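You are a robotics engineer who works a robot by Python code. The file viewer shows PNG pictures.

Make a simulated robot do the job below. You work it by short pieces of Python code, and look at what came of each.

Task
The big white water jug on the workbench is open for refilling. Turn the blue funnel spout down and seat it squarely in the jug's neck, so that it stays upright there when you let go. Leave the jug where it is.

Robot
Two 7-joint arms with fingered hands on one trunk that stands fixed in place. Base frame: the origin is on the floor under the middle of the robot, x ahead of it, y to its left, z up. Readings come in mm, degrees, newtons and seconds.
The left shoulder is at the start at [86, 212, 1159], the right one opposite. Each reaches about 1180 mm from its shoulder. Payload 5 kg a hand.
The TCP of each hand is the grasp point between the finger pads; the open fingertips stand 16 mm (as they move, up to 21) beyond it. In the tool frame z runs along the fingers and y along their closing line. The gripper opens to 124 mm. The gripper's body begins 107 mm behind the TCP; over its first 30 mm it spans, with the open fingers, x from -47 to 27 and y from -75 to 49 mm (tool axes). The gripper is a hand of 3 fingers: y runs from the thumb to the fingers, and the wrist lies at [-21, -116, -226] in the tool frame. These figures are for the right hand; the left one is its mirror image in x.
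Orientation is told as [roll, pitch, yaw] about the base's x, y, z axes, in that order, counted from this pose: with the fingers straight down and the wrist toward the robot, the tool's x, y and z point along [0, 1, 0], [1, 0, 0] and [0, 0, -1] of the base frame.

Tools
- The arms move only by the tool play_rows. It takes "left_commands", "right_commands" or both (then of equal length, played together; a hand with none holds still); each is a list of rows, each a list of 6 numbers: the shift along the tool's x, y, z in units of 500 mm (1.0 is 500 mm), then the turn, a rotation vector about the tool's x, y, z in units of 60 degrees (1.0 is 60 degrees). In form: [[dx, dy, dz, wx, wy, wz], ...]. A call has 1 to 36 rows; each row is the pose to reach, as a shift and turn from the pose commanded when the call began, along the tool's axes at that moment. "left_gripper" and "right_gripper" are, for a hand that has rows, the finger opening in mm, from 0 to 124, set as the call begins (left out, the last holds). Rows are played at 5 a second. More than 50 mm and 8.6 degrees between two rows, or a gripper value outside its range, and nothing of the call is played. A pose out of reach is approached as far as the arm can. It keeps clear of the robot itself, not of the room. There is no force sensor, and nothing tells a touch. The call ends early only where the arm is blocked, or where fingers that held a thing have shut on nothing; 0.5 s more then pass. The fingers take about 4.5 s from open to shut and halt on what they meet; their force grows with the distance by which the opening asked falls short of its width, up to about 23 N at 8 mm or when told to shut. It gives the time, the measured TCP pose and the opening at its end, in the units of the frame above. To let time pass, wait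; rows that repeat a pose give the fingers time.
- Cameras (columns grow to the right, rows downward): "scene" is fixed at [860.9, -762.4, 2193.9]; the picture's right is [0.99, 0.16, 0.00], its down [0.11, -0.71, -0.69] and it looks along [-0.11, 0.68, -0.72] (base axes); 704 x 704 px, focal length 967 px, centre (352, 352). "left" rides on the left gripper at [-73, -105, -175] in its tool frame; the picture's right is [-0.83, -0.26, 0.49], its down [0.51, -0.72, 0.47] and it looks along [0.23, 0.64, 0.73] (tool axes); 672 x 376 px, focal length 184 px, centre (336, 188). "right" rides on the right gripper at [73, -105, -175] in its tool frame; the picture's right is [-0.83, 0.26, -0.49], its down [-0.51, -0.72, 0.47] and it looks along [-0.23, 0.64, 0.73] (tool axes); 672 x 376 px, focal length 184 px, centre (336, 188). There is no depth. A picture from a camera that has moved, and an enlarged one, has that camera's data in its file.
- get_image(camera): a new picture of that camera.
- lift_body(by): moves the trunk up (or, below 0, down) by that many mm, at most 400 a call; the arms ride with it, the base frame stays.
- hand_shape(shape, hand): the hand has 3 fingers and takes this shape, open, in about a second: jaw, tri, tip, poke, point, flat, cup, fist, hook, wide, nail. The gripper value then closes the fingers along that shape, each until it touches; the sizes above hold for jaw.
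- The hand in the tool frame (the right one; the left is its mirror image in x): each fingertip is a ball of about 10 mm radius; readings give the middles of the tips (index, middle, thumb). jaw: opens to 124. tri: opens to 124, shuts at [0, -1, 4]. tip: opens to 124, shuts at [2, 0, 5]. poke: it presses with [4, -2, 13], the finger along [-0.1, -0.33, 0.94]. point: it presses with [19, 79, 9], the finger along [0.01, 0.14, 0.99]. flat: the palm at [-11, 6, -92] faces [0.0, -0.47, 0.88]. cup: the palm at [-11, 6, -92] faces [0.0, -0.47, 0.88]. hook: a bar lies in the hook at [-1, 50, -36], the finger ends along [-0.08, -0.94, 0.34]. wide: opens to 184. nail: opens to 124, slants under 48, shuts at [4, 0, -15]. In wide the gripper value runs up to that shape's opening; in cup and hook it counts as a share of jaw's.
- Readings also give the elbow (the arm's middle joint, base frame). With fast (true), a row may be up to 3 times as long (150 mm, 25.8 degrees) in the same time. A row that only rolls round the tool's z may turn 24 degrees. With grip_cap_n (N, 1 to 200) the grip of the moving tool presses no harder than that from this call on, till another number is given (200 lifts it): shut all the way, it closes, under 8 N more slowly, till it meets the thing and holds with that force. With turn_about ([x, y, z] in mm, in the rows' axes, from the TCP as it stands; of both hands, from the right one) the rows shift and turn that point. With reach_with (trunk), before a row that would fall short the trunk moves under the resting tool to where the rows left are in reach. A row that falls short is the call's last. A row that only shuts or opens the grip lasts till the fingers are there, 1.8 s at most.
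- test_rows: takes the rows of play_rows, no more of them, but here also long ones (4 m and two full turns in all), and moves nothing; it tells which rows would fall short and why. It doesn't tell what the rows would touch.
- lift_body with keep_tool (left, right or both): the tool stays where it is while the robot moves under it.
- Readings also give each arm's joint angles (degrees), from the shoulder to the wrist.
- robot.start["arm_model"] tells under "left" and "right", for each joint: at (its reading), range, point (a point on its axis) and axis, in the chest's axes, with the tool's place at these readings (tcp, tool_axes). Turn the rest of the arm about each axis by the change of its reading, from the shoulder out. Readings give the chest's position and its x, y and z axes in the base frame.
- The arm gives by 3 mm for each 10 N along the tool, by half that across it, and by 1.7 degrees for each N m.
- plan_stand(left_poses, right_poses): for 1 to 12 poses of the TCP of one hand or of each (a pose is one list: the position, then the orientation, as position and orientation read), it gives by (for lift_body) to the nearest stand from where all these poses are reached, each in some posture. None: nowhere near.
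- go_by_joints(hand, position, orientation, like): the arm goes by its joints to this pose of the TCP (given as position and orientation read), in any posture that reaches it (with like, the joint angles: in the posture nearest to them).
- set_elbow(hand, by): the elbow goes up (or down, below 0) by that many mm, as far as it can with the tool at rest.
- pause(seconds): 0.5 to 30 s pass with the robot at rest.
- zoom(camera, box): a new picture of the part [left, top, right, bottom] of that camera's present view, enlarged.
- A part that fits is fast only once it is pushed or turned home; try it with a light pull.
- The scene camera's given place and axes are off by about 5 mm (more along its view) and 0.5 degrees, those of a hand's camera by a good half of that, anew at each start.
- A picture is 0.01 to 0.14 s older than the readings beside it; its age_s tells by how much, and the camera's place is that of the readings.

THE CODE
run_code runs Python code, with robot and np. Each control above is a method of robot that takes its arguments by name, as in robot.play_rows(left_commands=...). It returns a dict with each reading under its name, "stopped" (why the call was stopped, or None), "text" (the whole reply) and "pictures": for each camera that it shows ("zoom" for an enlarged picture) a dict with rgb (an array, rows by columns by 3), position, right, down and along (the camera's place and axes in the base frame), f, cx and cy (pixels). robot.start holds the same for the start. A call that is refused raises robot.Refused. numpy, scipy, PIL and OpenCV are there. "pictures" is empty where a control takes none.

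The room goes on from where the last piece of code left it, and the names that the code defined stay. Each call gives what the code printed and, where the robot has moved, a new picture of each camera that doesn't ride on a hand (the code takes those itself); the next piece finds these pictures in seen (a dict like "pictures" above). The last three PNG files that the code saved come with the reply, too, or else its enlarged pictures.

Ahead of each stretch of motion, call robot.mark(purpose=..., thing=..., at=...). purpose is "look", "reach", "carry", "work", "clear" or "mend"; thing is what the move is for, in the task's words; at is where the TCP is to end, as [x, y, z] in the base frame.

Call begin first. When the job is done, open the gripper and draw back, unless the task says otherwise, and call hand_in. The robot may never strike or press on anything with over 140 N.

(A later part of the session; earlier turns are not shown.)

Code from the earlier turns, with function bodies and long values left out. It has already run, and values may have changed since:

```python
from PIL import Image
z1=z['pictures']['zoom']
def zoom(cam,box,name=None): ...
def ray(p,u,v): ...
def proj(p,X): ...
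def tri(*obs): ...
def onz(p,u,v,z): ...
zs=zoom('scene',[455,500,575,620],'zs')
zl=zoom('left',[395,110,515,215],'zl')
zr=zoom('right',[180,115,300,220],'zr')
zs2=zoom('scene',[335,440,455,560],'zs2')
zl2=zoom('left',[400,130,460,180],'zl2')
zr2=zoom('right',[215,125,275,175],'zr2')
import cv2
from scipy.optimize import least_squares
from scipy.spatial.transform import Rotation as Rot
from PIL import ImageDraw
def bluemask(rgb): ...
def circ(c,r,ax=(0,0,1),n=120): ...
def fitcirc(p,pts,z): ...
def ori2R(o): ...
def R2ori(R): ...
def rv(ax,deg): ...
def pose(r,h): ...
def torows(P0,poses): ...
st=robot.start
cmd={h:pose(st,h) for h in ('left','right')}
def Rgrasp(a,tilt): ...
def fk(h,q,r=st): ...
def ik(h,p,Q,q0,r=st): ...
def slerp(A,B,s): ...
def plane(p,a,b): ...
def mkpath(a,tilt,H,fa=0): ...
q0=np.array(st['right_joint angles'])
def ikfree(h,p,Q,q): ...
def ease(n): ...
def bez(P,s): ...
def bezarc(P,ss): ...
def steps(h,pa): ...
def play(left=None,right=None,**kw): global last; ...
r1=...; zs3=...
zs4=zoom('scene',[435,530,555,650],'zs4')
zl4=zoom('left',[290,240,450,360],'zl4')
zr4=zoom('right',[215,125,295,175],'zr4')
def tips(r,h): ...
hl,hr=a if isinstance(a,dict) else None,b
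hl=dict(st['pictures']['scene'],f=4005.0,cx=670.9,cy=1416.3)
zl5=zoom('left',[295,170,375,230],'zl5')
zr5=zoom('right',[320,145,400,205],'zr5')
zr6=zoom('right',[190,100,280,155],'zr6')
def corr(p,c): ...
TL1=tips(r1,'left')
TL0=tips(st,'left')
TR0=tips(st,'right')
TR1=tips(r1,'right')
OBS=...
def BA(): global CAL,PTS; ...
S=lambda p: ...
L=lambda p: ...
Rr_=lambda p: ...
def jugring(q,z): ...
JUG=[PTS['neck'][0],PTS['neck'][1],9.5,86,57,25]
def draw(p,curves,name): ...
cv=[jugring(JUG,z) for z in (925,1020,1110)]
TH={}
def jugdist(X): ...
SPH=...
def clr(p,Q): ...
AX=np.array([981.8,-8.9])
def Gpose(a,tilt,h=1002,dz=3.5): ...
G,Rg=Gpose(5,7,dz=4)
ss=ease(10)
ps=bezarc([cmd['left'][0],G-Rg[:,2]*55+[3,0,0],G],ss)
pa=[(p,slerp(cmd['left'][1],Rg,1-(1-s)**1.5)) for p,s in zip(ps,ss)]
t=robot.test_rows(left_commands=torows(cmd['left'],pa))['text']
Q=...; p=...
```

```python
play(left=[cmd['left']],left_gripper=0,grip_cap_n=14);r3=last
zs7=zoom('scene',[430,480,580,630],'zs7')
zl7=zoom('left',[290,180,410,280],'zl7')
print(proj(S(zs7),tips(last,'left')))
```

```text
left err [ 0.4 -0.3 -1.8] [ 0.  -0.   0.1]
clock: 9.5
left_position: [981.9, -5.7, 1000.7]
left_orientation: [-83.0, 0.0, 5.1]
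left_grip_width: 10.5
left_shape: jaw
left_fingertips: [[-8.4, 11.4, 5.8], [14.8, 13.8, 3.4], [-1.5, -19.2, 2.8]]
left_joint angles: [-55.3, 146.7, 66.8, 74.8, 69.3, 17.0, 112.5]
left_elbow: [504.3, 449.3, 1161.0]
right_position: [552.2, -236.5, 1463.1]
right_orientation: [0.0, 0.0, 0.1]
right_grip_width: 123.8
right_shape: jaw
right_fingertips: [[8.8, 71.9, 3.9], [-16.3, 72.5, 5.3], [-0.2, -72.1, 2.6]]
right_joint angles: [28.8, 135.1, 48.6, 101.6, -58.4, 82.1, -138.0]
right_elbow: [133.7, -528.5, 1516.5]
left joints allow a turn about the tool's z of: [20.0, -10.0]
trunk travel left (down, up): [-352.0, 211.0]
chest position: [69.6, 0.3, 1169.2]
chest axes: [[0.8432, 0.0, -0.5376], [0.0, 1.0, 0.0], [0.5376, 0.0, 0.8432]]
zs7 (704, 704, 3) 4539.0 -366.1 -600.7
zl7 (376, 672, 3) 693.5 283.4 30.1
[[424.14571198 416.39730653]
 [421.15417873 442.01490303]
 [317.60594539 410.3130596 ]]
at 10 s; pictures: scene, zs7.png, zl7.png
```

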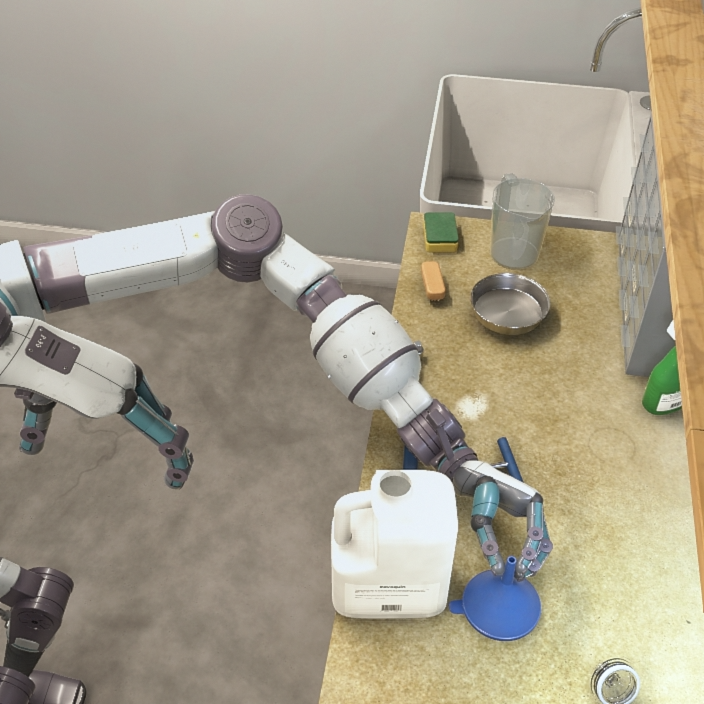

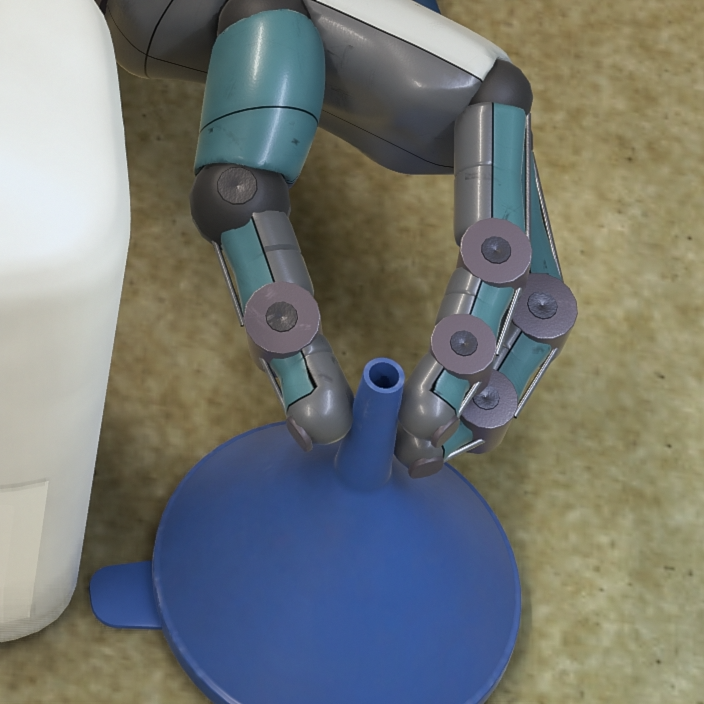

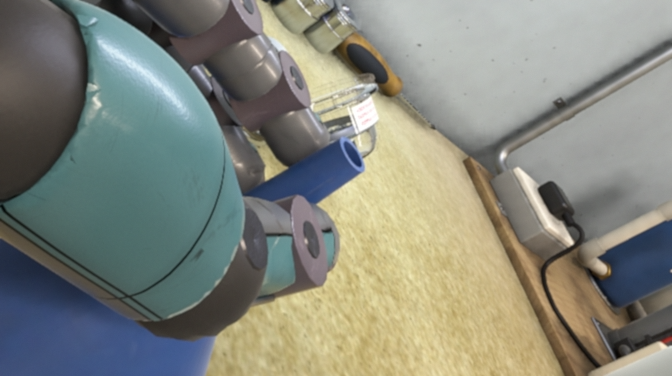

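```python
p,Q=pose(r3,'left')
Ftip=Q.T@(onz(S(zs7),384,376,1024.7)-p);Fax=Q.T@[0,0,1.];Ftab=Q.T@rv([0,0,1],192)@[1,0,0]
print(Ftip,Fax)
def funpts(p,Q):
    t=p+Q@Ftip;ax=Q@Fax;c=t-124.7*ax
    return np.vstack([circ(c,57.3,ax,24),c+Q@Ftab*78,t])
def fclr(p,Q): return round(min(jugdist(x) for x in funpts(p,Q)))
G,Rg=cmd['left']
Lf=np.array([1000,60,1130.]);RL=rv([0,0,1],10)@Rg
ss=ease(9)
lift=[(p,slerp(Rg,RL,s*s)) for p,s in zip(bezarc([G,G+[22,12,60],Lf],ss),ss)]
print([fclr(*x) for x in lift],np.min([clr(*x) for x in lift],0))
def flip(P0,tipH,hd,n):
    p0,Q0=P0
    f=Q0@np.array([0,.602,.799]);f[2]=0
    Q1=rv(f,180)@Q0
    ax=Q1@Fax;w=np.cross(ax,[0,0,-1.]);C=Rot.from_rotvec(w).as_matrix()
    z=(C@Q1)[:,2];C=rv([0,0,1],hd-np.degrees(np.arctan2(z[1],z[0])))@C
    p1=np.array(tipH)-C@Q1@Ftip
    t=np.linspace(0,1,n+1);v=np.minimum(1,np.minimum(t[1:]-.5/n,1-t[1:]+.5/n)/.2);ss=np.cumsum(v)/v.sum()
    ps=bezarc([p0,[p0[0]-30,p0[1]+20,p1[2]+45],p1],ss)
    return [(p,slerp(np.eye(3),C,s)@rv(f,180*s)@Q0) for p,s in zip(ps,ss)]
for tipH in ([811,-2,1190],[811,-25,1190]):
  for hd in (0,-10,-20,-30):
    fl=flip(lift[-1],tipH,hd,24)
    q=np.array(last['left_joint angles'])
    for pp,QQ in lift+fl: q,e=ik('left',pp,QQ,q,last)
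    print(tipH,hd,q.round(),round(e,1),min(fclr(*x) for x in fl),np.min([clr(*x) for x in fl],0),robot.test_rows(left_commands=torows(cmd['left'],lift+fl))['text'].split('\n')[0][:140])
  for yaw in (0,10):
   for roll in (18,22,26):
    Rr=ori2R([roll,0,yaw]);c=np.array(tipH)+[0,0,125.];pre=c+[-5,-40,40]
    pa=[(cmd['right'][0]*(1-s)+pre*s,slerp(cmd['right'][1],Rr,s)) for s in np.linspace(0,1,7)[1:]]+[(np.array(p,float),Rr) for p in (c,[811,-2,1295],[811,-2,1208])]
    q=q0
    for pp,QQ in pa[:7]: q,e=ik('right',pp,QQ,q,last)
    print('  R',yaw,roll,q.round(),round(e,1),robot.test_rows(right_commands=torows(cmd['right'],pa))['text'].split('\n')[0][:130])
```

```text
[-24.31492128  -2.42481084   1.09692509] [-9.92546152e-01  6.93889390e-18 -1.21869343e-01]
[3, 7, 13, 19, 24, 27, 30, 32, 32] [32 21 18 26 43 61 98]
[811, -2, 1190] 0 [-31. 137.  65. 122. -13. -42.  26.] 0.0 33 [ 35  35  43  42  49  57 123] every row is in reach
[811, -2, 1190] -10 [-38. 132.  73. 120. -22. -26.  28.] 0.0 33 [ 36  37  44  45  52  68 129] every row is in reach
[811, -2, 1190] -20 [-51. 128.  88. 116. -27.  -8.  27.] 0.0 33 [ 37  38  46  50  57  82 135] every row is in reach
[811, -2, 1190] -30 [-62. 128. 101. 111. -18.   9.  15.] 0.0 33 [ 38  40  48  55  64  96 139] every row is in reach
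  R 0 18 [ -27.  147.   90.   88.  -88.   73. -115.] 8.1 right hand would fall short: row 7, 8 (row 7: joint 2 at its end (1 is at the shoulder); short by 37.0 mm and 0.0 degrees; another
  R 0 22 [ -22.  147.   82.   88.  -81.   66. -114.] 0.0 every row is in reach
  R 0 26 [ -14.  147.   70.   89.  -73.   56. -115.] 0.0 every row is in reach
  R 10 18 [ -27.  147.   90.   85.  -82.   70. -127.] 4.8 right hand would fall short: row 7 (row 7: joint 2 at its end (1 is at the shoulder); short by 20.0 mm and 0.0 degrees; another po
  R 10 22 [ -20.  147.   79.   85.  -72.   61. -129.] 0.0 every row is in reach
  R 10 26 [ -15.  147.   70.   85.  -63.   54. -131.] 0.0 every row is in reach
[811, -25, 1190] 0 [-30. 140.  65. 122. -12. -44.  26.] 0.0 33 [ 33  33  42  39  45  51 113] every row is in reach
[811, -25, 1190] -10 [-37. 135.  72. 119. -21. -28.  29.] 0.0 33 [ 34  35  42  39  43  58 116] every row is in reach
[811, -25, 1190] -20 [-49. 131.  86. 116. -27. -11.  28.] 0.0 33 [ 35  37  42  41  45  69 118] every row is in reach
[811, -25, 1190] -30 [-61. 131. 100. 111. -20.   7.  17.] 0.0 33 [ 36  39  43  43  49  81 123] every row is in reach
  R 0 18 [ -18.  147.   77.   87.  -79.   66. -118.] 0.0 right hand would fall short: row 8 (row 8: joint 2 at its end (1 is at the shoulder); short by 16.0 mm and 0.0 degrees; another po
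  R 0 22 [ -12.  147.   68.   88.  -72.   58. -118.] 0.0 every row is in reach
  R 0 26 [  -9.  147.   61.   89.  -66.   51. -119.] 0.0 every row is in reach
  R 10 18 [ -17.  147.   73.   85.  -70.   62. -132.] 0.0 every row is in reach
  R 10 22 [ -13.  147.   66.   85.  -62.   55. -134.] 0.0 every row is in reach
  R 10 26 [ -10.  147.   61.   86.  -55.   50. -136.] 0.0 every row is in reach
at 10 s; pictures: scene
```

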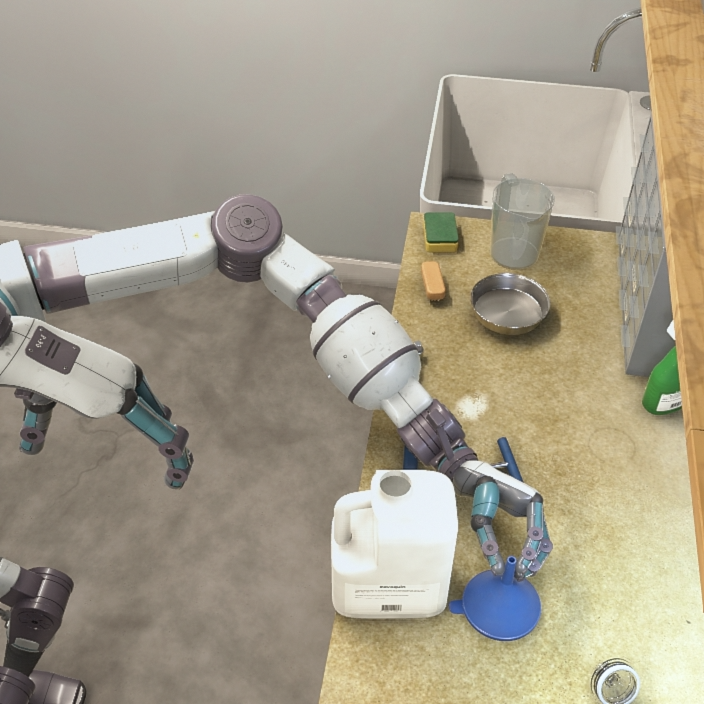

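```python
robot.mark(purpose='carry',thing='blue funnel',at=Lf.tolist())
print(steps('left',lift))
play(left=lift);r4=last
def boxat(X,w,cam='scene'):
    u,v=proj(S(st['pictures']['scene']),X)[0];return [int(u-w/2),int(v-w/2),int(u-w/2)+w,int(v-w/2)+w]
def funcurves(t,ax):
    return [circ(t,6.2,ax),circ(t-52.7*ax,8.7,ax),circ(t-118.2*ax,57.3,ax),circ(t-124.7*ax,57.3,ax)]
p,Q=pose(last,'left')
zs8=zoom('scene',boxat(p-[0,0,30],170));zl8=zoom('left',[250,170,410,330])
cv=funcurves(p+Q@Ftip,Q@Fax)
draw(S(zs8),cv,'o1');draw(L(zl8),cv,'o2')
```

```text
(np.float64(24.344438981055315), np.float64(2.148291155556308))
left err [ 0.1 -0.9 -0.9] [-0.12  0.07  0.  ]
clock: 12.2
left_position: [1000.1, 59.1, 1129.1]
left_orientation: [-83.1, 0.1, 15.0]
left_grip_width: 10.4
left_shape: jaw
left_fingertips: [[-8.4, 11.4, 5.8], [14.8, 13.8, 3.4], [-1.5, -19.2, 2.8]]
left_joint angles: [-60.0, 138.3, 90.9, 81.4, 65.8, -5.0, 108.6]
left_elbow: [466.7, 502.0, 1141.4]
right_position: [552.1, -236.3, 1463.1]
right_orientation: [0.0, 0.0, 0.1]
right_grip_width: 123.8
right_shape: jaw
right_fingertips: [[8.8, 71.9, 3.9], [-16.3, 72.5, 5.3], [-0.2, -72.1, 2.6]]
right_joint angles: [28.7, 135.1, 48.6, 101.7, -58.4, 82.0, -137.9]
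right_elbow: [133.7, -528.5, 1516.5]
left joints allow a turn about the tool's z of: [60.0, -70.0]
trunk travel left (down, up): [-352.0, 211.0]
chest position: [69.7, 0.5, 1169.7]
chest axes: [[0.8437, -0.0001, -0.5369], [0.0, 1.0, -0.0002], [0.5369, 0.0001, 0.8437]]
None (704, 704, 3) 4005.0 -405.8 -215.3
None (376, 672, 3) 433.4 350.1 42.3
at 12 s; pictures: scene, o1.png, o2.png
```

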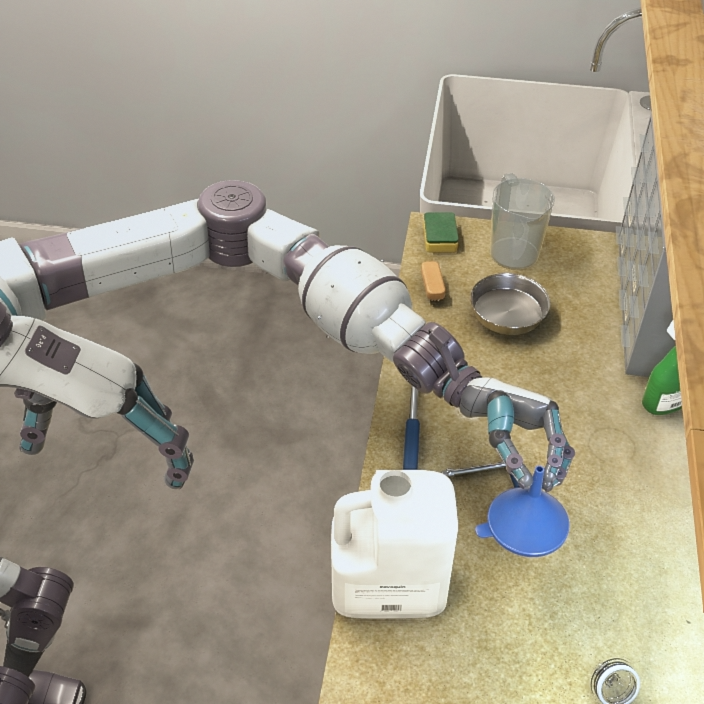

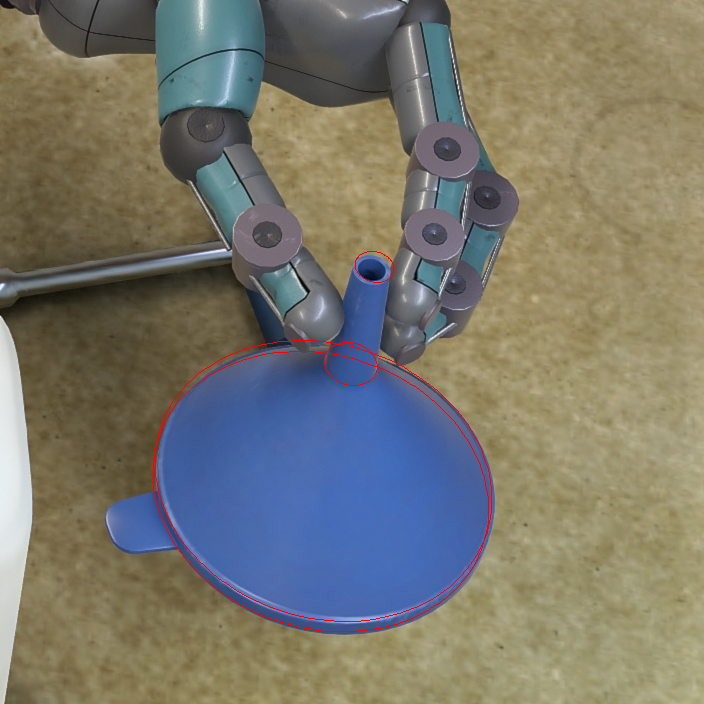

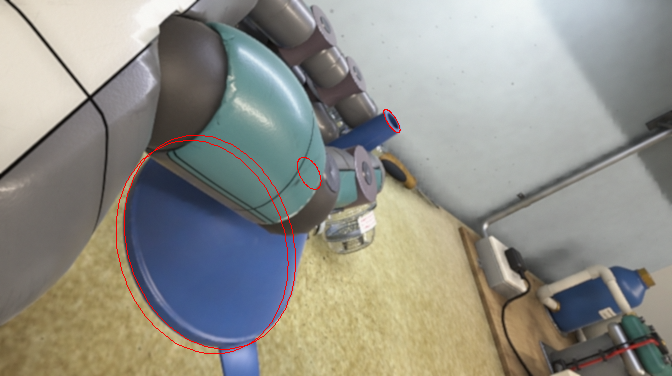

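```python
tipH=np.array([811,-15,1190.])
fl=flip(cmd['left'],tipH,-5,28)
Rr=ori2R([22,0,8]);c=tipH+[0,0,124.7];pre=c+[0,-45,50]
ss=ease(28)
rp=[(p,slerp(cmd['right'][1],Rr,s)) for p,s in zip(bezarc([cmd['right'][0],pre+[-30,-70,50],pre],ss),ss)]
print(steps('left',fl),steps('right',rp))
dmin=min(np.linalg.norm(funpts(*a)-(b[0]+b[1]@t),axis=1).min() for a,b in zip(fl,rp) for t in ([9,85,4],[-16,85,5],[0,-85,2],[0,0,0]))
t=robot.test_rows(left_commands=torows(cmd['left'],fl),right_commands=torows(cmd['right'],rp))['text'];print(dmin,t)
if t.startswith('every') and dmin>35:
    robot.mark(purpose='reach',thing='blue funnel',at=c.tolist())
    r=robot.hand_shape(shape='wide',hand='right');print(r['right_fingertips'],r['right_position'])
    robot.mark(purpose='carry',thing='blue funnel',at=fl[-1][0].tolist())
    play(left=fl,right=rp,right_gripper=145);r5=last
    p,Q=pose(last,'left')
    zs9=zoom('scene',boxat(p+[0,0,50],200));zl9=zoom('left',[250,170,410,330])
    pr=robot.get_image(camera='right')['pictures']['right']
    u,v=proj(pr,p+[0,0,60])[0];zr9=zoom('right',[int(u-110),int(v-70),int(u+110),int(v+70)])
    cv=funcurves(p+Q@Ftip,Q@Fax)+[circ(PTS['neck'],21.2)]
    draw(S(zs9),cv,'o1');draw(L(zl9),cv,'o2');draw(Rr_(zr9),cv,'o3')
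```

```text
(np.float64(11.647046561550583), np.float64(8.027875808723154)) (np.float64(17.875871704581), np.float64(1.2492447539466238))
50.08222372649279 every row is in reach
left fingertips at the last pose, as now bent (base frame): [[811.0, -30.0, 1205.0], [807.0, -32.0, 1228.0], [811.0, 1.0, 1213.0]]
right fingertips at the last pose, as now bent (base frame): [[880.0, -42.0, 1365.0], [884.0, -64.0, 1354.0], [740.0, -70.0, 1363.0]]
[[8.7, 100.2, -18.2], [-15.7, 100.1, -17.2], [0.3, -102.0, -18.0]] [552.3, -236.5, 1463.1]
left err [ 0.  -0.5 -2.1] [ 0.21  0.08 -0.1 ]
right err [ 0.6 -1.6 -0.3] [-0.21  0.07  0.1 ]
clock: 19.2
left_position: [806.8, -17.6, 1211.9]
left_orientation: [96.9, 0.2, -95.1]
left_grip_width: 9.2
left_shape: jaw
left_fingertips: [[-8.9, 11.2, 4.8], [15.0, 13.5, 4.9], [0.2, -18.4, 4.1]]
left_joint angles: [-33.2, 136.2, 67.6, 121.1, -17.1, -35.1, 27.5]
left_elbow: [426.3, 519.4, 1299.9]
right_position: [811.6, -61.6, 1364.4]
right_orientation: [21.8, 0.1, 8.1]
right_grip_width: 145.2
right_shape: wide
right_fingertips: [[8.9, 81.5, -1.5], [-16.0, 81.7, -1.9], [-0.2, -83.4, -4.0]]
right_joint angles: [-9.6, 146.5, 65.8, 80.8, -59.0, 59.8, -137.1]
right_elbow: [376.6, -448.0, 1460.7]
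left joints allow a turn about the tool's z of: [30.0, -90.0]
right joints allow a turn about the tool's z of: [10.0, -30.0]
trunk travel left (down, up): [-352.0, 211.0]
chest position: [69.5, 0.4, 1170.0]
chest axes: [[0.8439, 0.0, -0.5365], [0.0, 1.0, -0.0001], [0.5365, 0.0001, 0.8439]]
None (704, 704, 3) 3404.2 207.7 42.2
None (376, 672, 3) 433.4 350.1 42.3
None (376, 672, 3) 495.3 430.0 37.6
at 19 s; pictures: scene, o1.png, o2.png, o3.png
```

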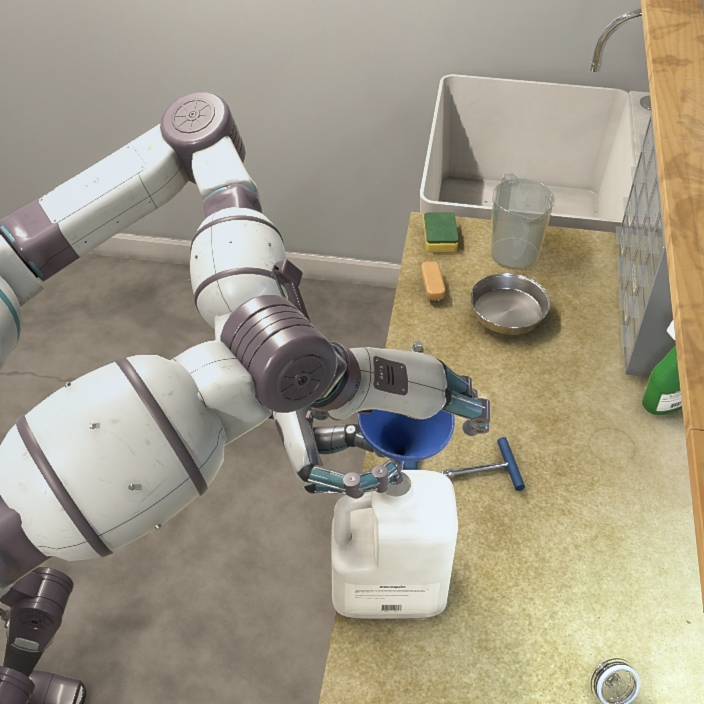

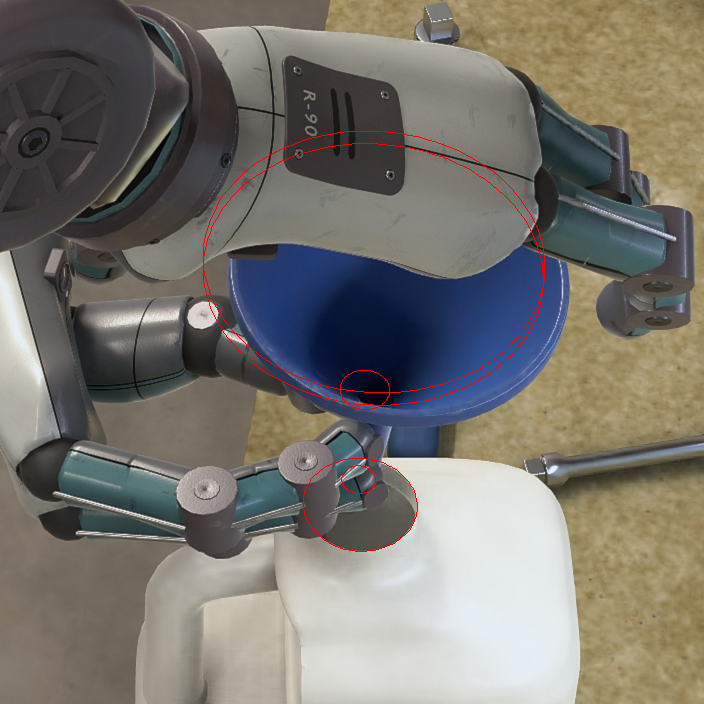

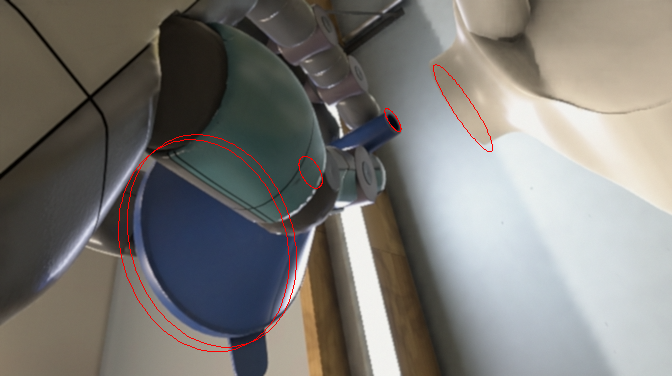

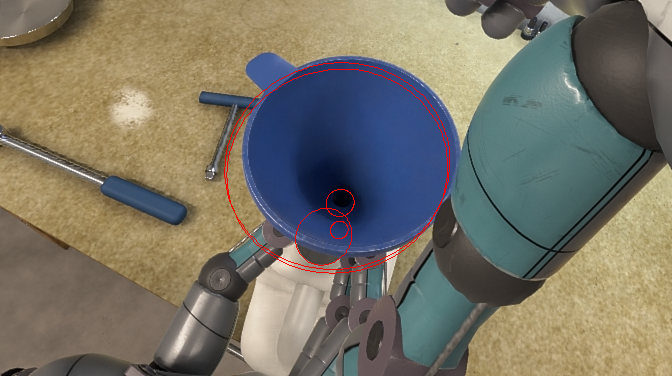

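```python
PROF=[(0,6.2),(52.7,8.7),(118.2,57.3),(124.7,57.3)]
def sil_dist(p,t,ax,uv):
    C=[proj(p,circ(t-s*ax,r,ax,180)) for s,r in PROF]
    from scipy.spatial import ConvexHull
    D=[]
    for g in (np.vstack(C[:2]),np.vstack(C[1:])):
        E=ConvexHull(g).equations;D.append((uv@E[:,:2].T+E[:,2]).max(1))
    d=(t-90*ax-p['position'])@p['along']
    return np.minimum(*D)*d/p['f']
def contour(p,boxes,step=4):
    m=cv2.morphologyEx(bluemask(p['rgb']),cv2.MORPH_CLOSE,np.ones((5,5),np.uint8))
    cs,_=cv2.findContours(m,cv2.RETR_EXTERNAL,cv2.CHAIN_APPROX_NONE)
    P=np.vstack([c[:,0] for c in cs if len(c)>60]).astype(float)
    k=np.zeros(len(P),bool)
    for b in boxes: k|=(P[:,0]>=b[0])&(P[:,1]>=b[1])&(P[:,0]<=b[2])&(P[:,1]<=b[3])
    return P[k][::step]+.5
def fitfun(sils,tipobs,t0,rims=()):
    def un(x):
        ax=np.array([x[3],x[4],-1.]);return x[:3],ax/np.linalg.norm(ax)
    def f(x):
        t,ax=un(x);o=[]
        for p,uv in sils: o+=list(sil_dist(p,t,ax,np.array(uv,float))*np.sqrt(12/len(uv)))
        for p,uv in tipobs: o+=list(2*(proj(p,t)[0]-uv)*((t-p['position'])@p['along'])/p['f'])
        return np.array(o)
    s=least_squares(f,[*t0,0,0],loss='soft_l1',f_scale=.5,x_scale=[1,1,1,.01,.01])
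    t,ax=un(s.x);print('tip',t.round(1),'axis',ax.round(3),'tilt',np.degrees(np.arccos(-ax[2])).round(1),'rim',(t-124.7*ax).round(1),'rms',np.sqrt(np.mean(s.fun**2)).round(2))
    return t,ax
cS=contour(zs9,[[220,262,245,325],[270,365,360,430],[460,265,580,430]])
cR=contour(zr9,[[300,40,458,140],[235,105,275,220],[290,235,425,262]])
cL=[(134,222),(137,190),(138,256),(152,287),(176,316),(205,334),(281,319),(295,292),(309,245)]
t5,ax5=fitfun([(S(zs9),cS),(Rr_(zr9),cR),(L(zl9),cL)],[(L(zl9),(393.5,121))],tipH)
fitfun([(S(zs9),cS),(Rr_(zr9),cR)],[(L(zl9),(393.5,121))],tipH)
fitfun([(Rr_(zr9),cR)],[(L(zl9),(393.5,121))],tipH)
cv=funcurves(t5,ax5)
draw(S(zs9),cv,'o1');draw(L(zl9),cv,'o2');draw(Rr_(zr9),cv,'o3')
```

```text
tip [ 811.5  -15.  1187.9] axis [-0.072  0.044 -0.996] tilt 4.8 rim [ 820.4  -20.5 1312.1] rms 2.27
tip [ 810.6  -14.2 1187.6] axis [-0.08   0.046 -0.996] tilt 5.3 rim [ 820.5  -20.  1311.8] rms 2.28
tip [ 811.4  -15.  1188. ] axis [-0.074  0.035 -0.997] tilt 4.7 rim [ 820.6  -19.3 1312.3] rms 0.49
at 19 s; pictures: o1.png, o2.png, o3.png
```

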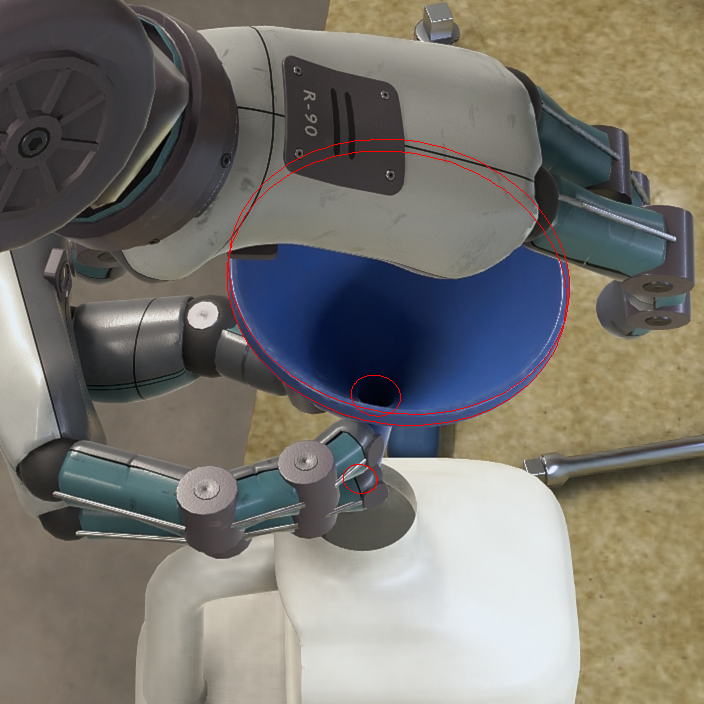

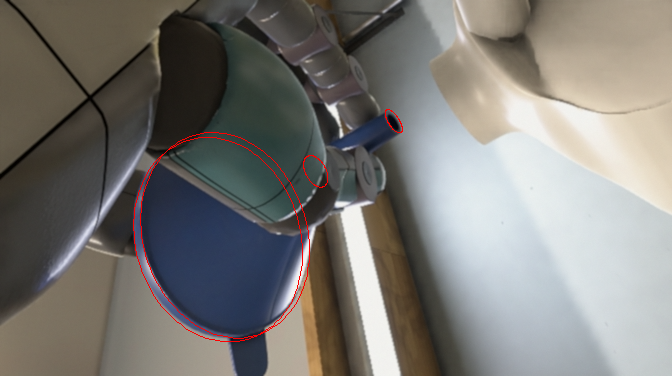

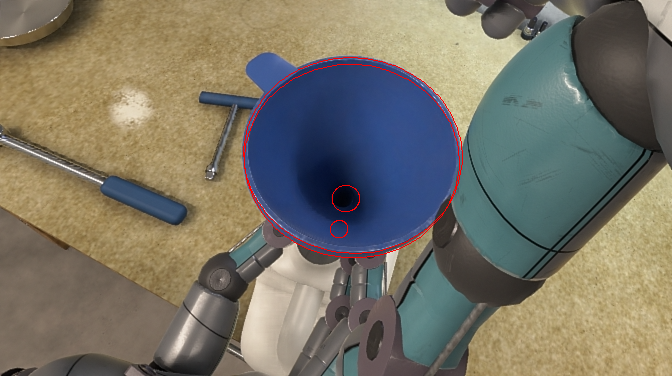

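```python
def align(a,b):
    w=np.cross(a,b);s=np.linalg.norm(w)
    return Rot.from_rotvec(w/max(s,1e-9)*np.arctan2(s,np.dot(a,b))).as_matrix()
rim5=t5-124.7*ax5
RH=align([0,0,-1.],ax5)@ori2R([20,0,10])
PH=rim5+5*ax5+RH[:,1]*0.7+[0,1,0.5]
ss=ease(8)
rp=[(p,slerp(cmd['right'][1],RH,s)) for p,s in zip(bezarc([cmd['right'][0],PH+[1,-15,25],PH],ss),ss)]
Rs=ori2R([20,0,10])
t=robot.test_rows(right_commands=torows(cmd['right'],rp+[(np.array([811,-2,1290.]),Rs),(np.array([811,-2,1205.]),Rs)]))['text'];print(t)
if t.startswith('every'):
    robot.mark(purpose='reach',thing='blue funnel',at=PH.tolist())
    play(right=rp,right_gripper=136);r6=last
def look3(X,cv=(),w=200):
    a=zoom('scene',boxat(X,w));out=[a]
    for cam,hw,hh in (('left',110,85),('right',130,90)):
        pr=robot.get_image(camera=cam)['pictures'][cam];u,v=proj(pr,X)[0]
        u=np.clip(u,hw,672-hw);v=np.clip(v,hh,376-hh)
        out.append(zoom(cam,[int(u-hw),int(v-hh),int(u+hw),int(v+hh)]))
    draw(S(out[0]),cv,'o1');draw(L(out[1]),cv,'o2');draw(Rr_(out[2]),cv,'o3')
    return out
V6=look3(t5-80*ax5,funcurves(t5,ax5))
for T in tips(last,'right'):
    d=T-rim5;print('depth',round(d@ax5,1),'radial',round(np.linalg.norm(d-(d@ax5)*ax5),1))
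```

```text
every row is in reach
right fingertips at the last pose, as now bent (base frame): [[890.0, 18.0, 1210.0], [895.0, -5.0, 1202.0], [730.0, -19.0, 1209.0]]
right err [ 0.6 -1.7  0.9] [-0.19 -0.13 -0.39]
clock: 21.3
left_position: [807.1, -17.8, 1211.9]
left_orientation: [96.8, 0.2, -95.1]
left_grip_width: 9.3
left_shape: jaw
left_fingertips: [[-8.9, 11.2, 4.8], [15.1, 13.4, 4.9], [-1.2, -19.2, 4.1]]
left_joint angles: [-33.2, 136.2, 67.6, 121.1, -17.1, -35.1, 27.5]
left_elbow: [426.4, 519.3, 1297.7]
right_position: [821.3, -20.9, 1308.5]
right_orientation: [23.0, 3.5, 9.7]
right_grip_width: 135.1
right_shape: wide
right_fingertips: [[7.3, 77.1, 0.8], [-15.9, 77.5, 1.4], [-0.3, -78.4, -0.9]]
right_joint angles: [-23.6, 146.7, 81.5, 81.3, -70.5, 65.5, -131.5]
right_elbow: [437.3, -445.8, 1390.4]
right joints allow a turn about the tool's z of: [0.0, -30.0]
trunk travel left (down, up): [-352.0, 211.0]
chest position: [69.9, 0.2, 1170.1]
chest axes: [[0.8438, 0.0001, -0.5367], [0.0, 1.0, 0.0001], [0.5367, -0.0001, 0.8438]]
None (704, 704, 3) 3404.2 176.0 45.8
None (376, 672, 3) 407.9 402.4 53.1
None (376, 672, 3) 385.3 348.5 79.4
depth 1.7 radial 78.4
depth 10.1 radial 80.0
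depth 3.0 radial 77.3
at 21 s; pictures: scene, o1.png, o2.png, o3.png
```

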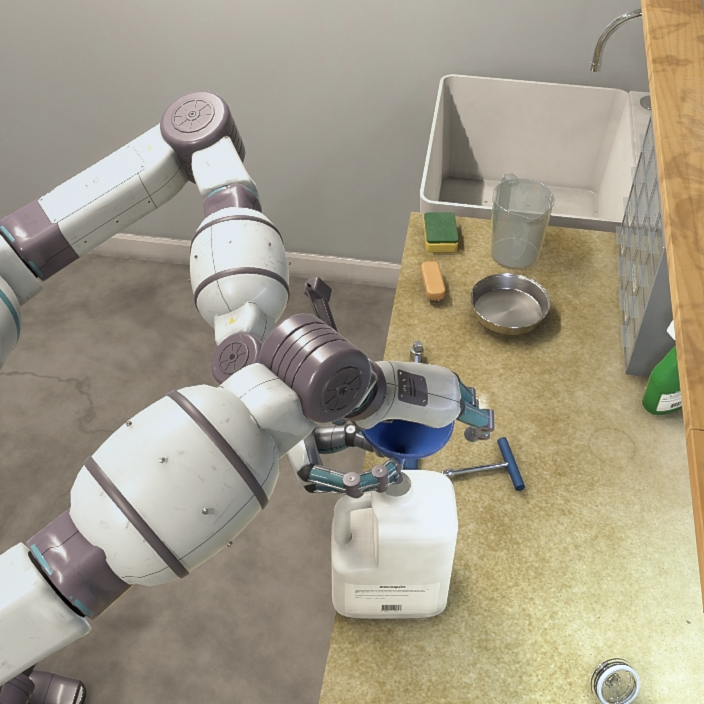

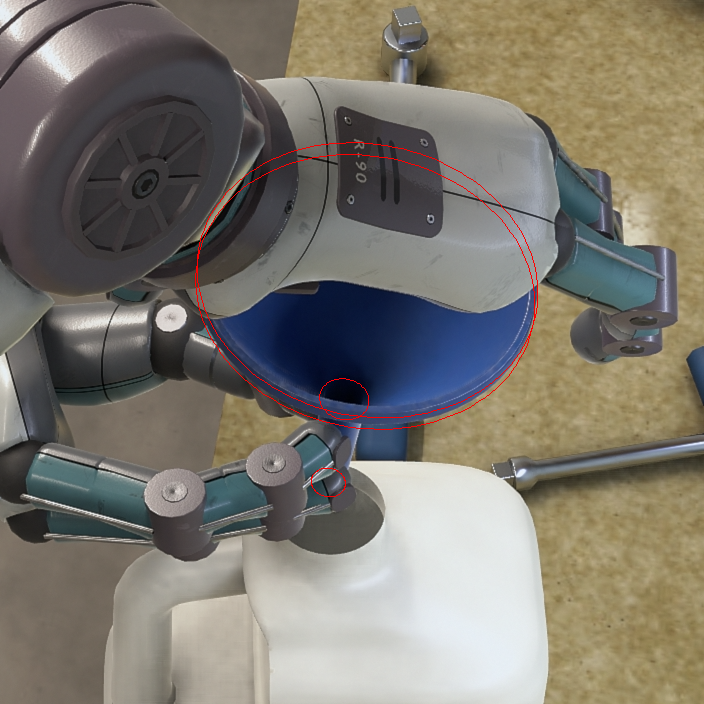

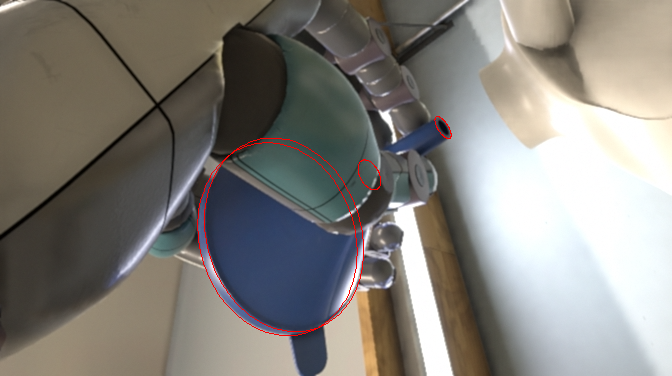

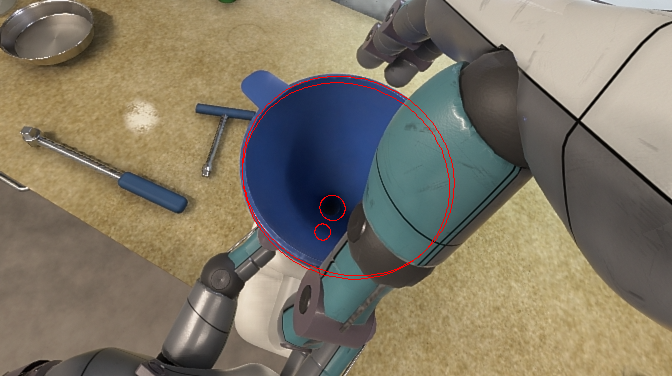

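```python
play(right=[cmd['right']],right_gripper=95,grip_cap_n=9);r7=last
V7=look3(t5-80*ax5,funcurves(t5,ax5))
for T in tips(last,'right'):
    d=T-rim5;print('depth',round(d@ax5,1),'radial',round(np.linalg.norm(d-(d@ax5)*ax5),1))
```

```text
right err [ 0.8 -3.1  1.7] [-0.31 -0.05 -0.18]
clock: 22.8
left_position: [806.5, -18.3, 1212.7]
left_orientation: [96.9, 0.2, -95.1]
left_grip_width: 9.5
left_shape: jaw
left_fingertips: [[-8.9, 11.2, 4.8], [14.4, 13.4, 3.7], [-1.2, -19.2, 4.1]]
left_joint angles: [-33.2, 136.2, 67.6, 121.1, -17.1, -35.1, 27.5]
left_elbow: [427.3, 519.4, 1300.6]
right_position: [821.5, -22.3, 1309.3]
right_orientation: [22.9, 3.6, 9.9]
right_grip_width: 105.5
right_shape: wide
right_fingertips: [[9.0, 60.7, 5.0], [-15.5, 56.7, 4.9], [0.4, -69.0, 3.2]]
right_joint angles: [-23.6, 146.7, 81.5, 81.2, -70.3, 65.6, -131.6]
right_elbow: [438.5, -442.1, 1389.1]
right joints allow a turn about the tool's z of: [0.0, -30.0]
trunk travel left (down, up): [-352.0, 211.0]
chest position: [69.7, 0.3, 1170.1]
chest axes: [[0.8438, 0.0, -0.5366], [0.0, 1.0, 0.0], [0.5366, 0.0, 0.8438]]
None (704, 704, 3) 3404.2 176.0 45.8
None (376, 672, 3) 407.9 402.4 53.1
None (376, 672, 3) 385.3 346.4 79.4
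depth 4.3 radial 62.2
depth 12.5 radial 59.6
depth 5.6 radial 68.0
at 23 s; pictures: scene, o1.png, o2.png, o3.png
```

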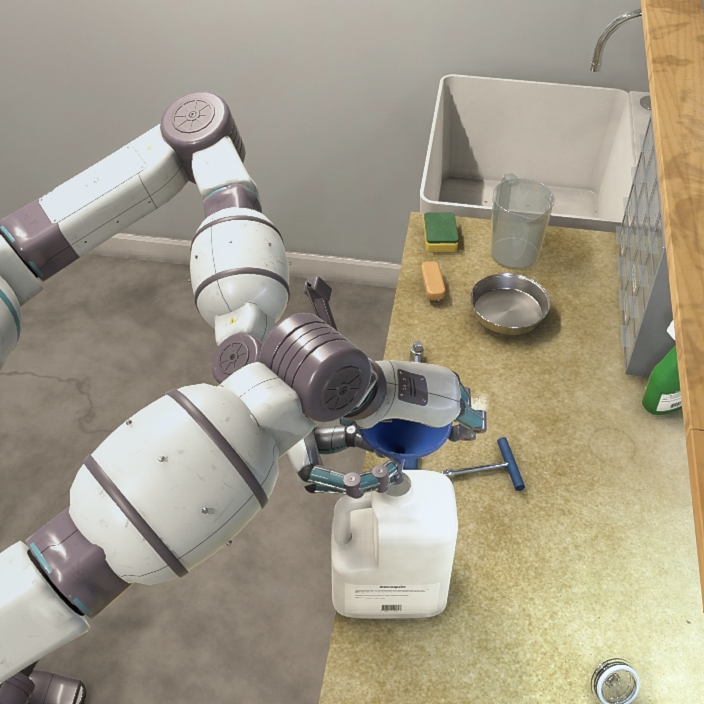

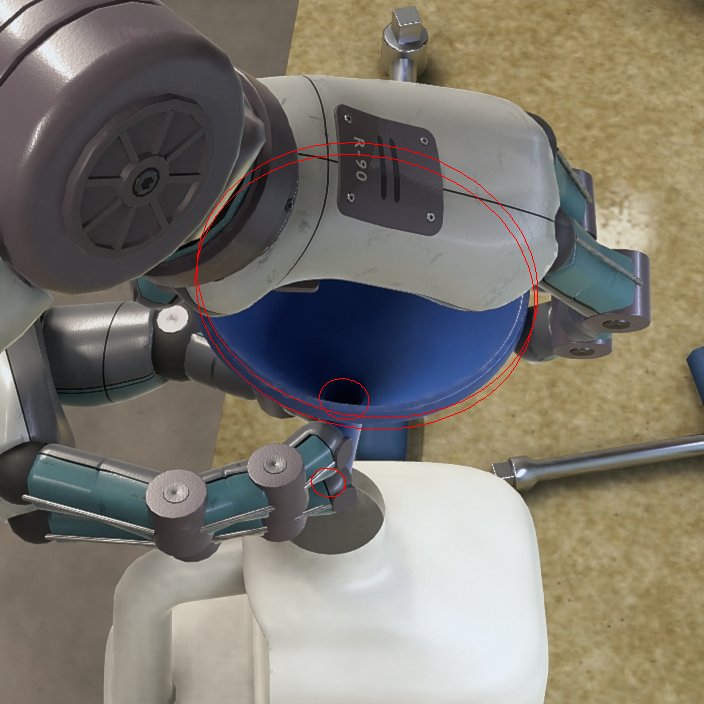

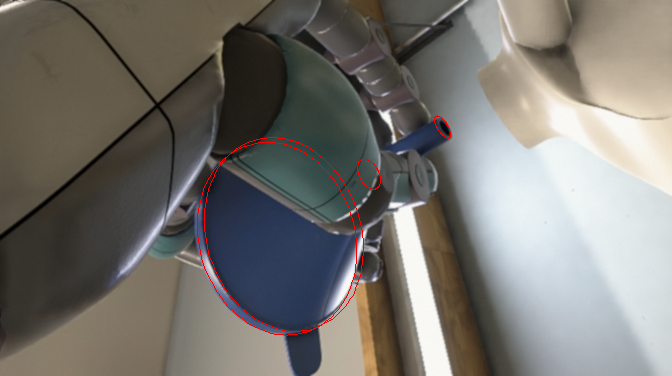

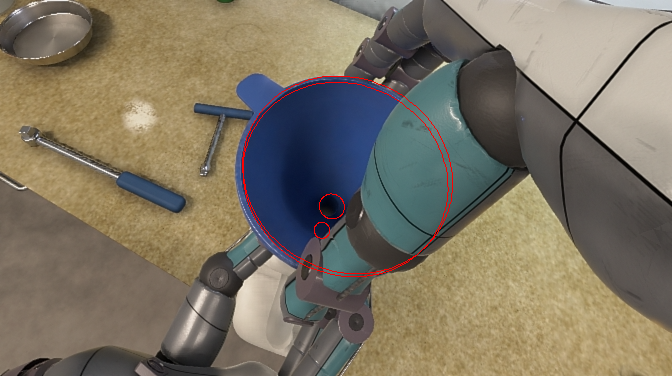

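```python
TR=tips(last,'right')
pl=robot.get_image(camera='left')['pictures']['left'];pr=robot.get_image(camera='right')['pictures']['right']
u,v=proj(pl,TR.mean(0)*.75+TR[2]*.25)[0];a1=zoom('left',[int(u-60),int(v-35),int(u+60),int(v+35)],'a1')
u,v=proj(pr,TR[2])[0];a2=zoom('right',[int(u-50),int(v-40),int(u+50),int(v+25)],'a2')
u,v=proj(pr,TR[0])[0];a3=zoom('right',[int(u-50),int(v-30),int(u+50),int(v+35)],'a3')
print(proj(L(a1),TR),proj(Rr_(a2),TR),proj(Rr_(a3),TR))
```

```text
a1 (376, 672, 3) 990.7 609.9 -188.0
a2 (376, 672, 3) 1066.9 440.1 -352.9
a3 (376, 672, 3) 1066.9 301.3 185.1
[[520.8618438  327.73382027]
 [530.84734361 231.85136227]
 [ 95.92837887 115.64104622]] [[ 484.66597401 -358.74153607]
 [ 564.98889898 -295.33632972]
 [ 343.34317209  245.54226946]] [[345.86597401 179.25846393]
 [426.18889898 242.66367028]
 [204.54317209 783.54226946]]
at 23 s; pictures: a1.png, a2.png, a3.png
```

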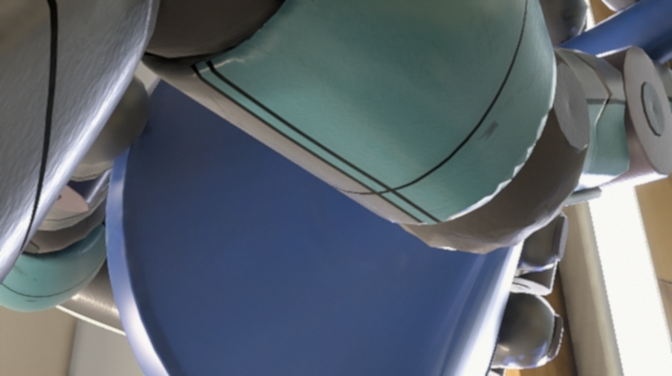

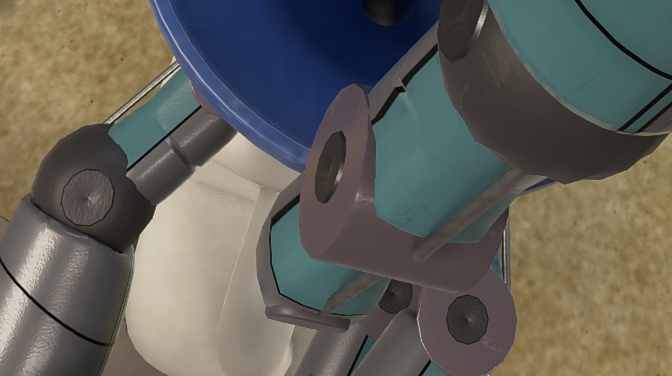

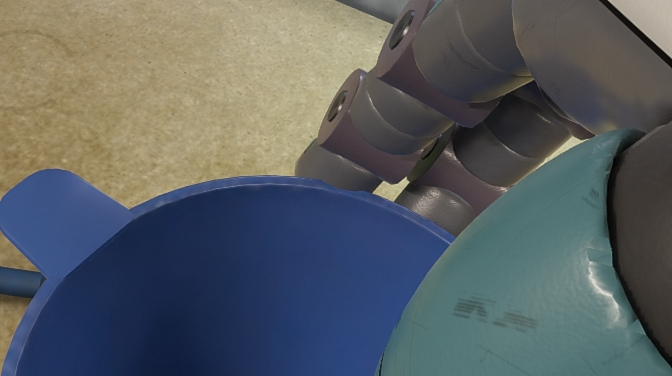

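```python
pL,QL=cmd['left'];LB=np.array([700,115,1230.])
robot.mark(purpose='clear',thing='blue funnel',at=LB.tolist())
play(left=[cmd['left']],left_gripper=46)
ss=ease(10)
lp=[(p,slerp(QL,rv([0,0,1],-8)@QL,s)) for p,s in zip(bezarc([pL,pL+[-85,8,0],LB],ss),ss)]
t=robot.test_rows(left_commands=torows(cmd['left'],lp))['text'];print(t,np.min([clr(*x) for x in lp],0))
if last['right_grip_width']>102 and t.startswith('every'):
    play(left=lp)
r8=last
V8=look3(t5-50*ax5,funcurves(t5,ax5)+[circ(PTS['neck'],21.2)])
```

```text
left err [-0.7 -1.3 -1. ] [0.22 0.18 0.  ]
clock: 24.5
left_position: [806.1, -18.4, 1213.0]
left_orientation: [96.8, 0.2, -95.0]
left_grip_width: 46.2
left_shape: jaw
left_fingertips: [[-8.0, 32.8, 5.0], [16.4, 31.5, 4.7], [0.0, -34.2, 3.4]]
left_joint angles: [-33.2, 136.2, 67.6, 121.1, -17.1, -35.1, 27.5]
left_elbow: [426.6, 519.2, 1297.1]
right_position: [820.2, -20.8, 1309.5]
right_orientation: [23.0, 3.5, 9.9]
right_grip_width: 103.9
right_shape: wide
right_fingertips: [[9.5, 60.5, 5.0], [-15.5, 56.7, 4.9], [0.5, -67.7, 3.1]]
right_joint angles: [-23.6, 146.7, 81.5, 81.3, -70.4, 65.4, -131.5]
right_elbow: [438.1, -443.9, 1388.8]
left joints allow a turn about the tool's z of: [30.0, -90.0]
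trunk travel left (down, up): [-352.0, 211.0]
chest position: [69.7, 0.3, 1170.1]
chest axes: [[0.8438, 0.0, -0.5366], [0.0, 1.0, 0.0], [0.5366, 0.0, 0.8438]]
every row is in reach
left fingertips at the last pose, as now bent (base frame): [[698.0, 81.0, 1221.0], [696.0, 83.0, 1245.0], [710.0, 147.0, 1229.0]] [ 58  53  42  41  49  80 125]
left err [ 0.2 -0.8 -0.2] [ 0.1  -0.02  0.2 ]
clock: 26.9
left_position: [700.2, 114.2, 1229.8]
left_orientation: [97.0, 0.1, -102.8]
left_grip_width: 46.1
left_shape: jaw
left_fingertips: [[-8.0, 32.8, 5.0], [16.0, 32.3, 4.8], [0.0, -34.2, 3.4]]
left_joint angles: [-30.6, 109.9, 69.8, 133.7, -23.5, -14.1, 29.0]
left_elbow: [263.0, 647.8, 1233.0]
right_position: [820.3, -20.7, 1309.5]
right_orientation: [23.0, 3.5, 10.0]
right_grip_width: 103.9
right_shape: wide
right_fingertips: [[7.6, 59.7, 4.2], [-15.5, 56.7, 4.9], [0.5, -67.7, 3.1]]
right_joint angles: [-23.5, 146.7, 81.5, 81.3, -70.4, 65.4, -131.5]
right_elbow: [438.0, -444.1, 1389.3]
left joints allow a turn about the tool's z of: [60.0, -160.0]
trunk travel left (down, up): [-352.0, 211.0]
chest position: [69.9, 0.3, 1169.3]
chest axes: [[0.8434, 0.0001, -0.5373], [-0.0001, 1.0, 0.0], [0.5373, 0.0, 0.8434]]
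None (704, 704, 3) 3404.2 186.6 -3.5
None (376, 672, 3) 407.9 285.1 154.8
None (376, 672, 3) 385.3 352.7 62.7
at 27 s; pictures: scene, o1.png, o2.png, o3.png
```

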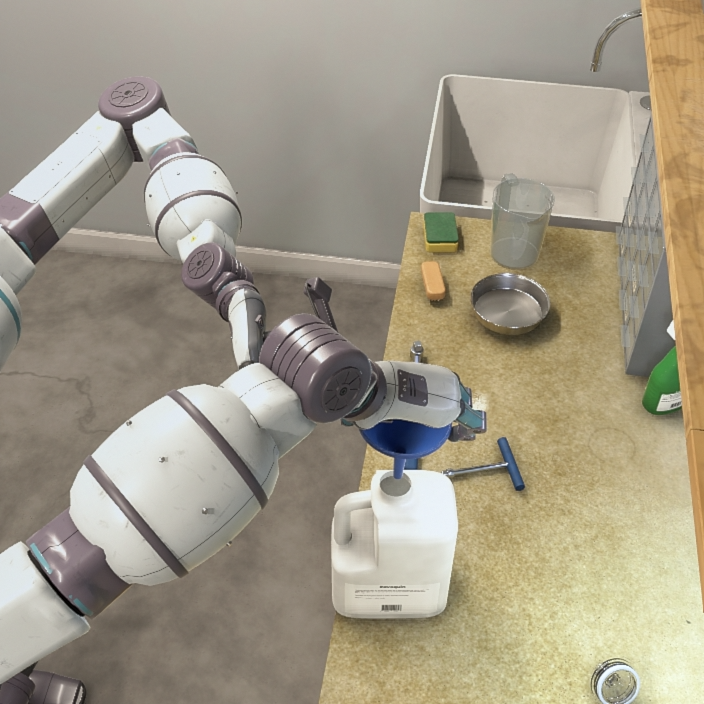

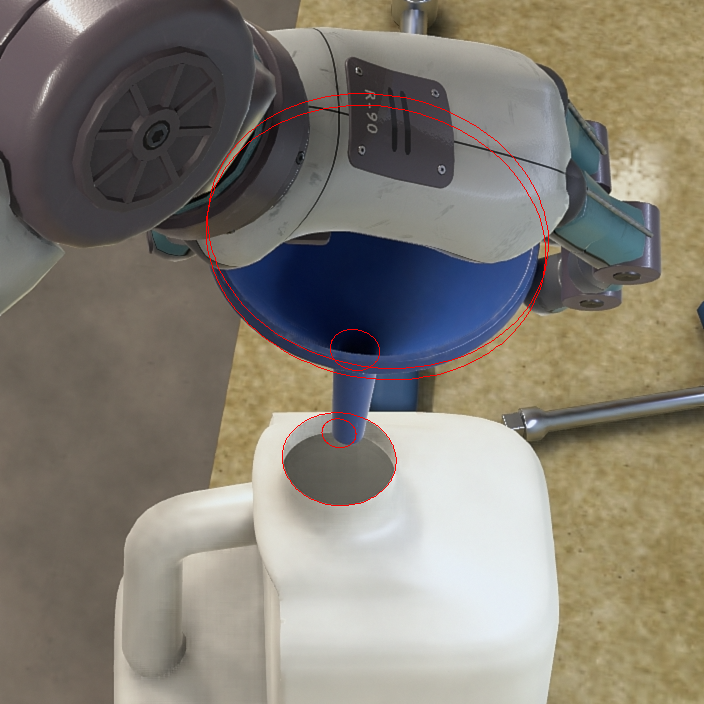

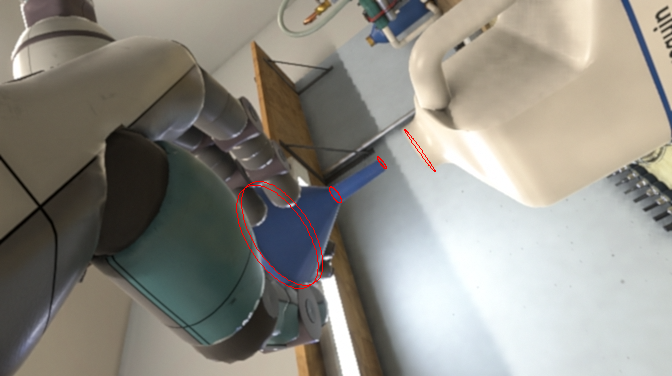

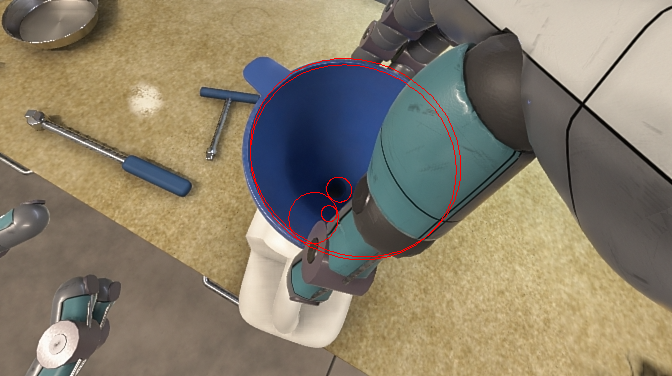

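```python
pl=robot.get_image(camera='left')['pictures']['left']
u,v=proj(pl,[812,-10,1225])[0];b1=zoom('left',[int(u-62),int(v-38),int(u+62),int(v+38)],'b1')
b2=zoom('scene',boxat(np.array([815,-15,1250]),120),'b2')
```

```text
b1 (376, 672, 3) 912.5 197.5 123.7
b2 (704, 704, 3) 5673.7 70.4 -199.5
at 27 s; pictures: b1.png, b2.png
```

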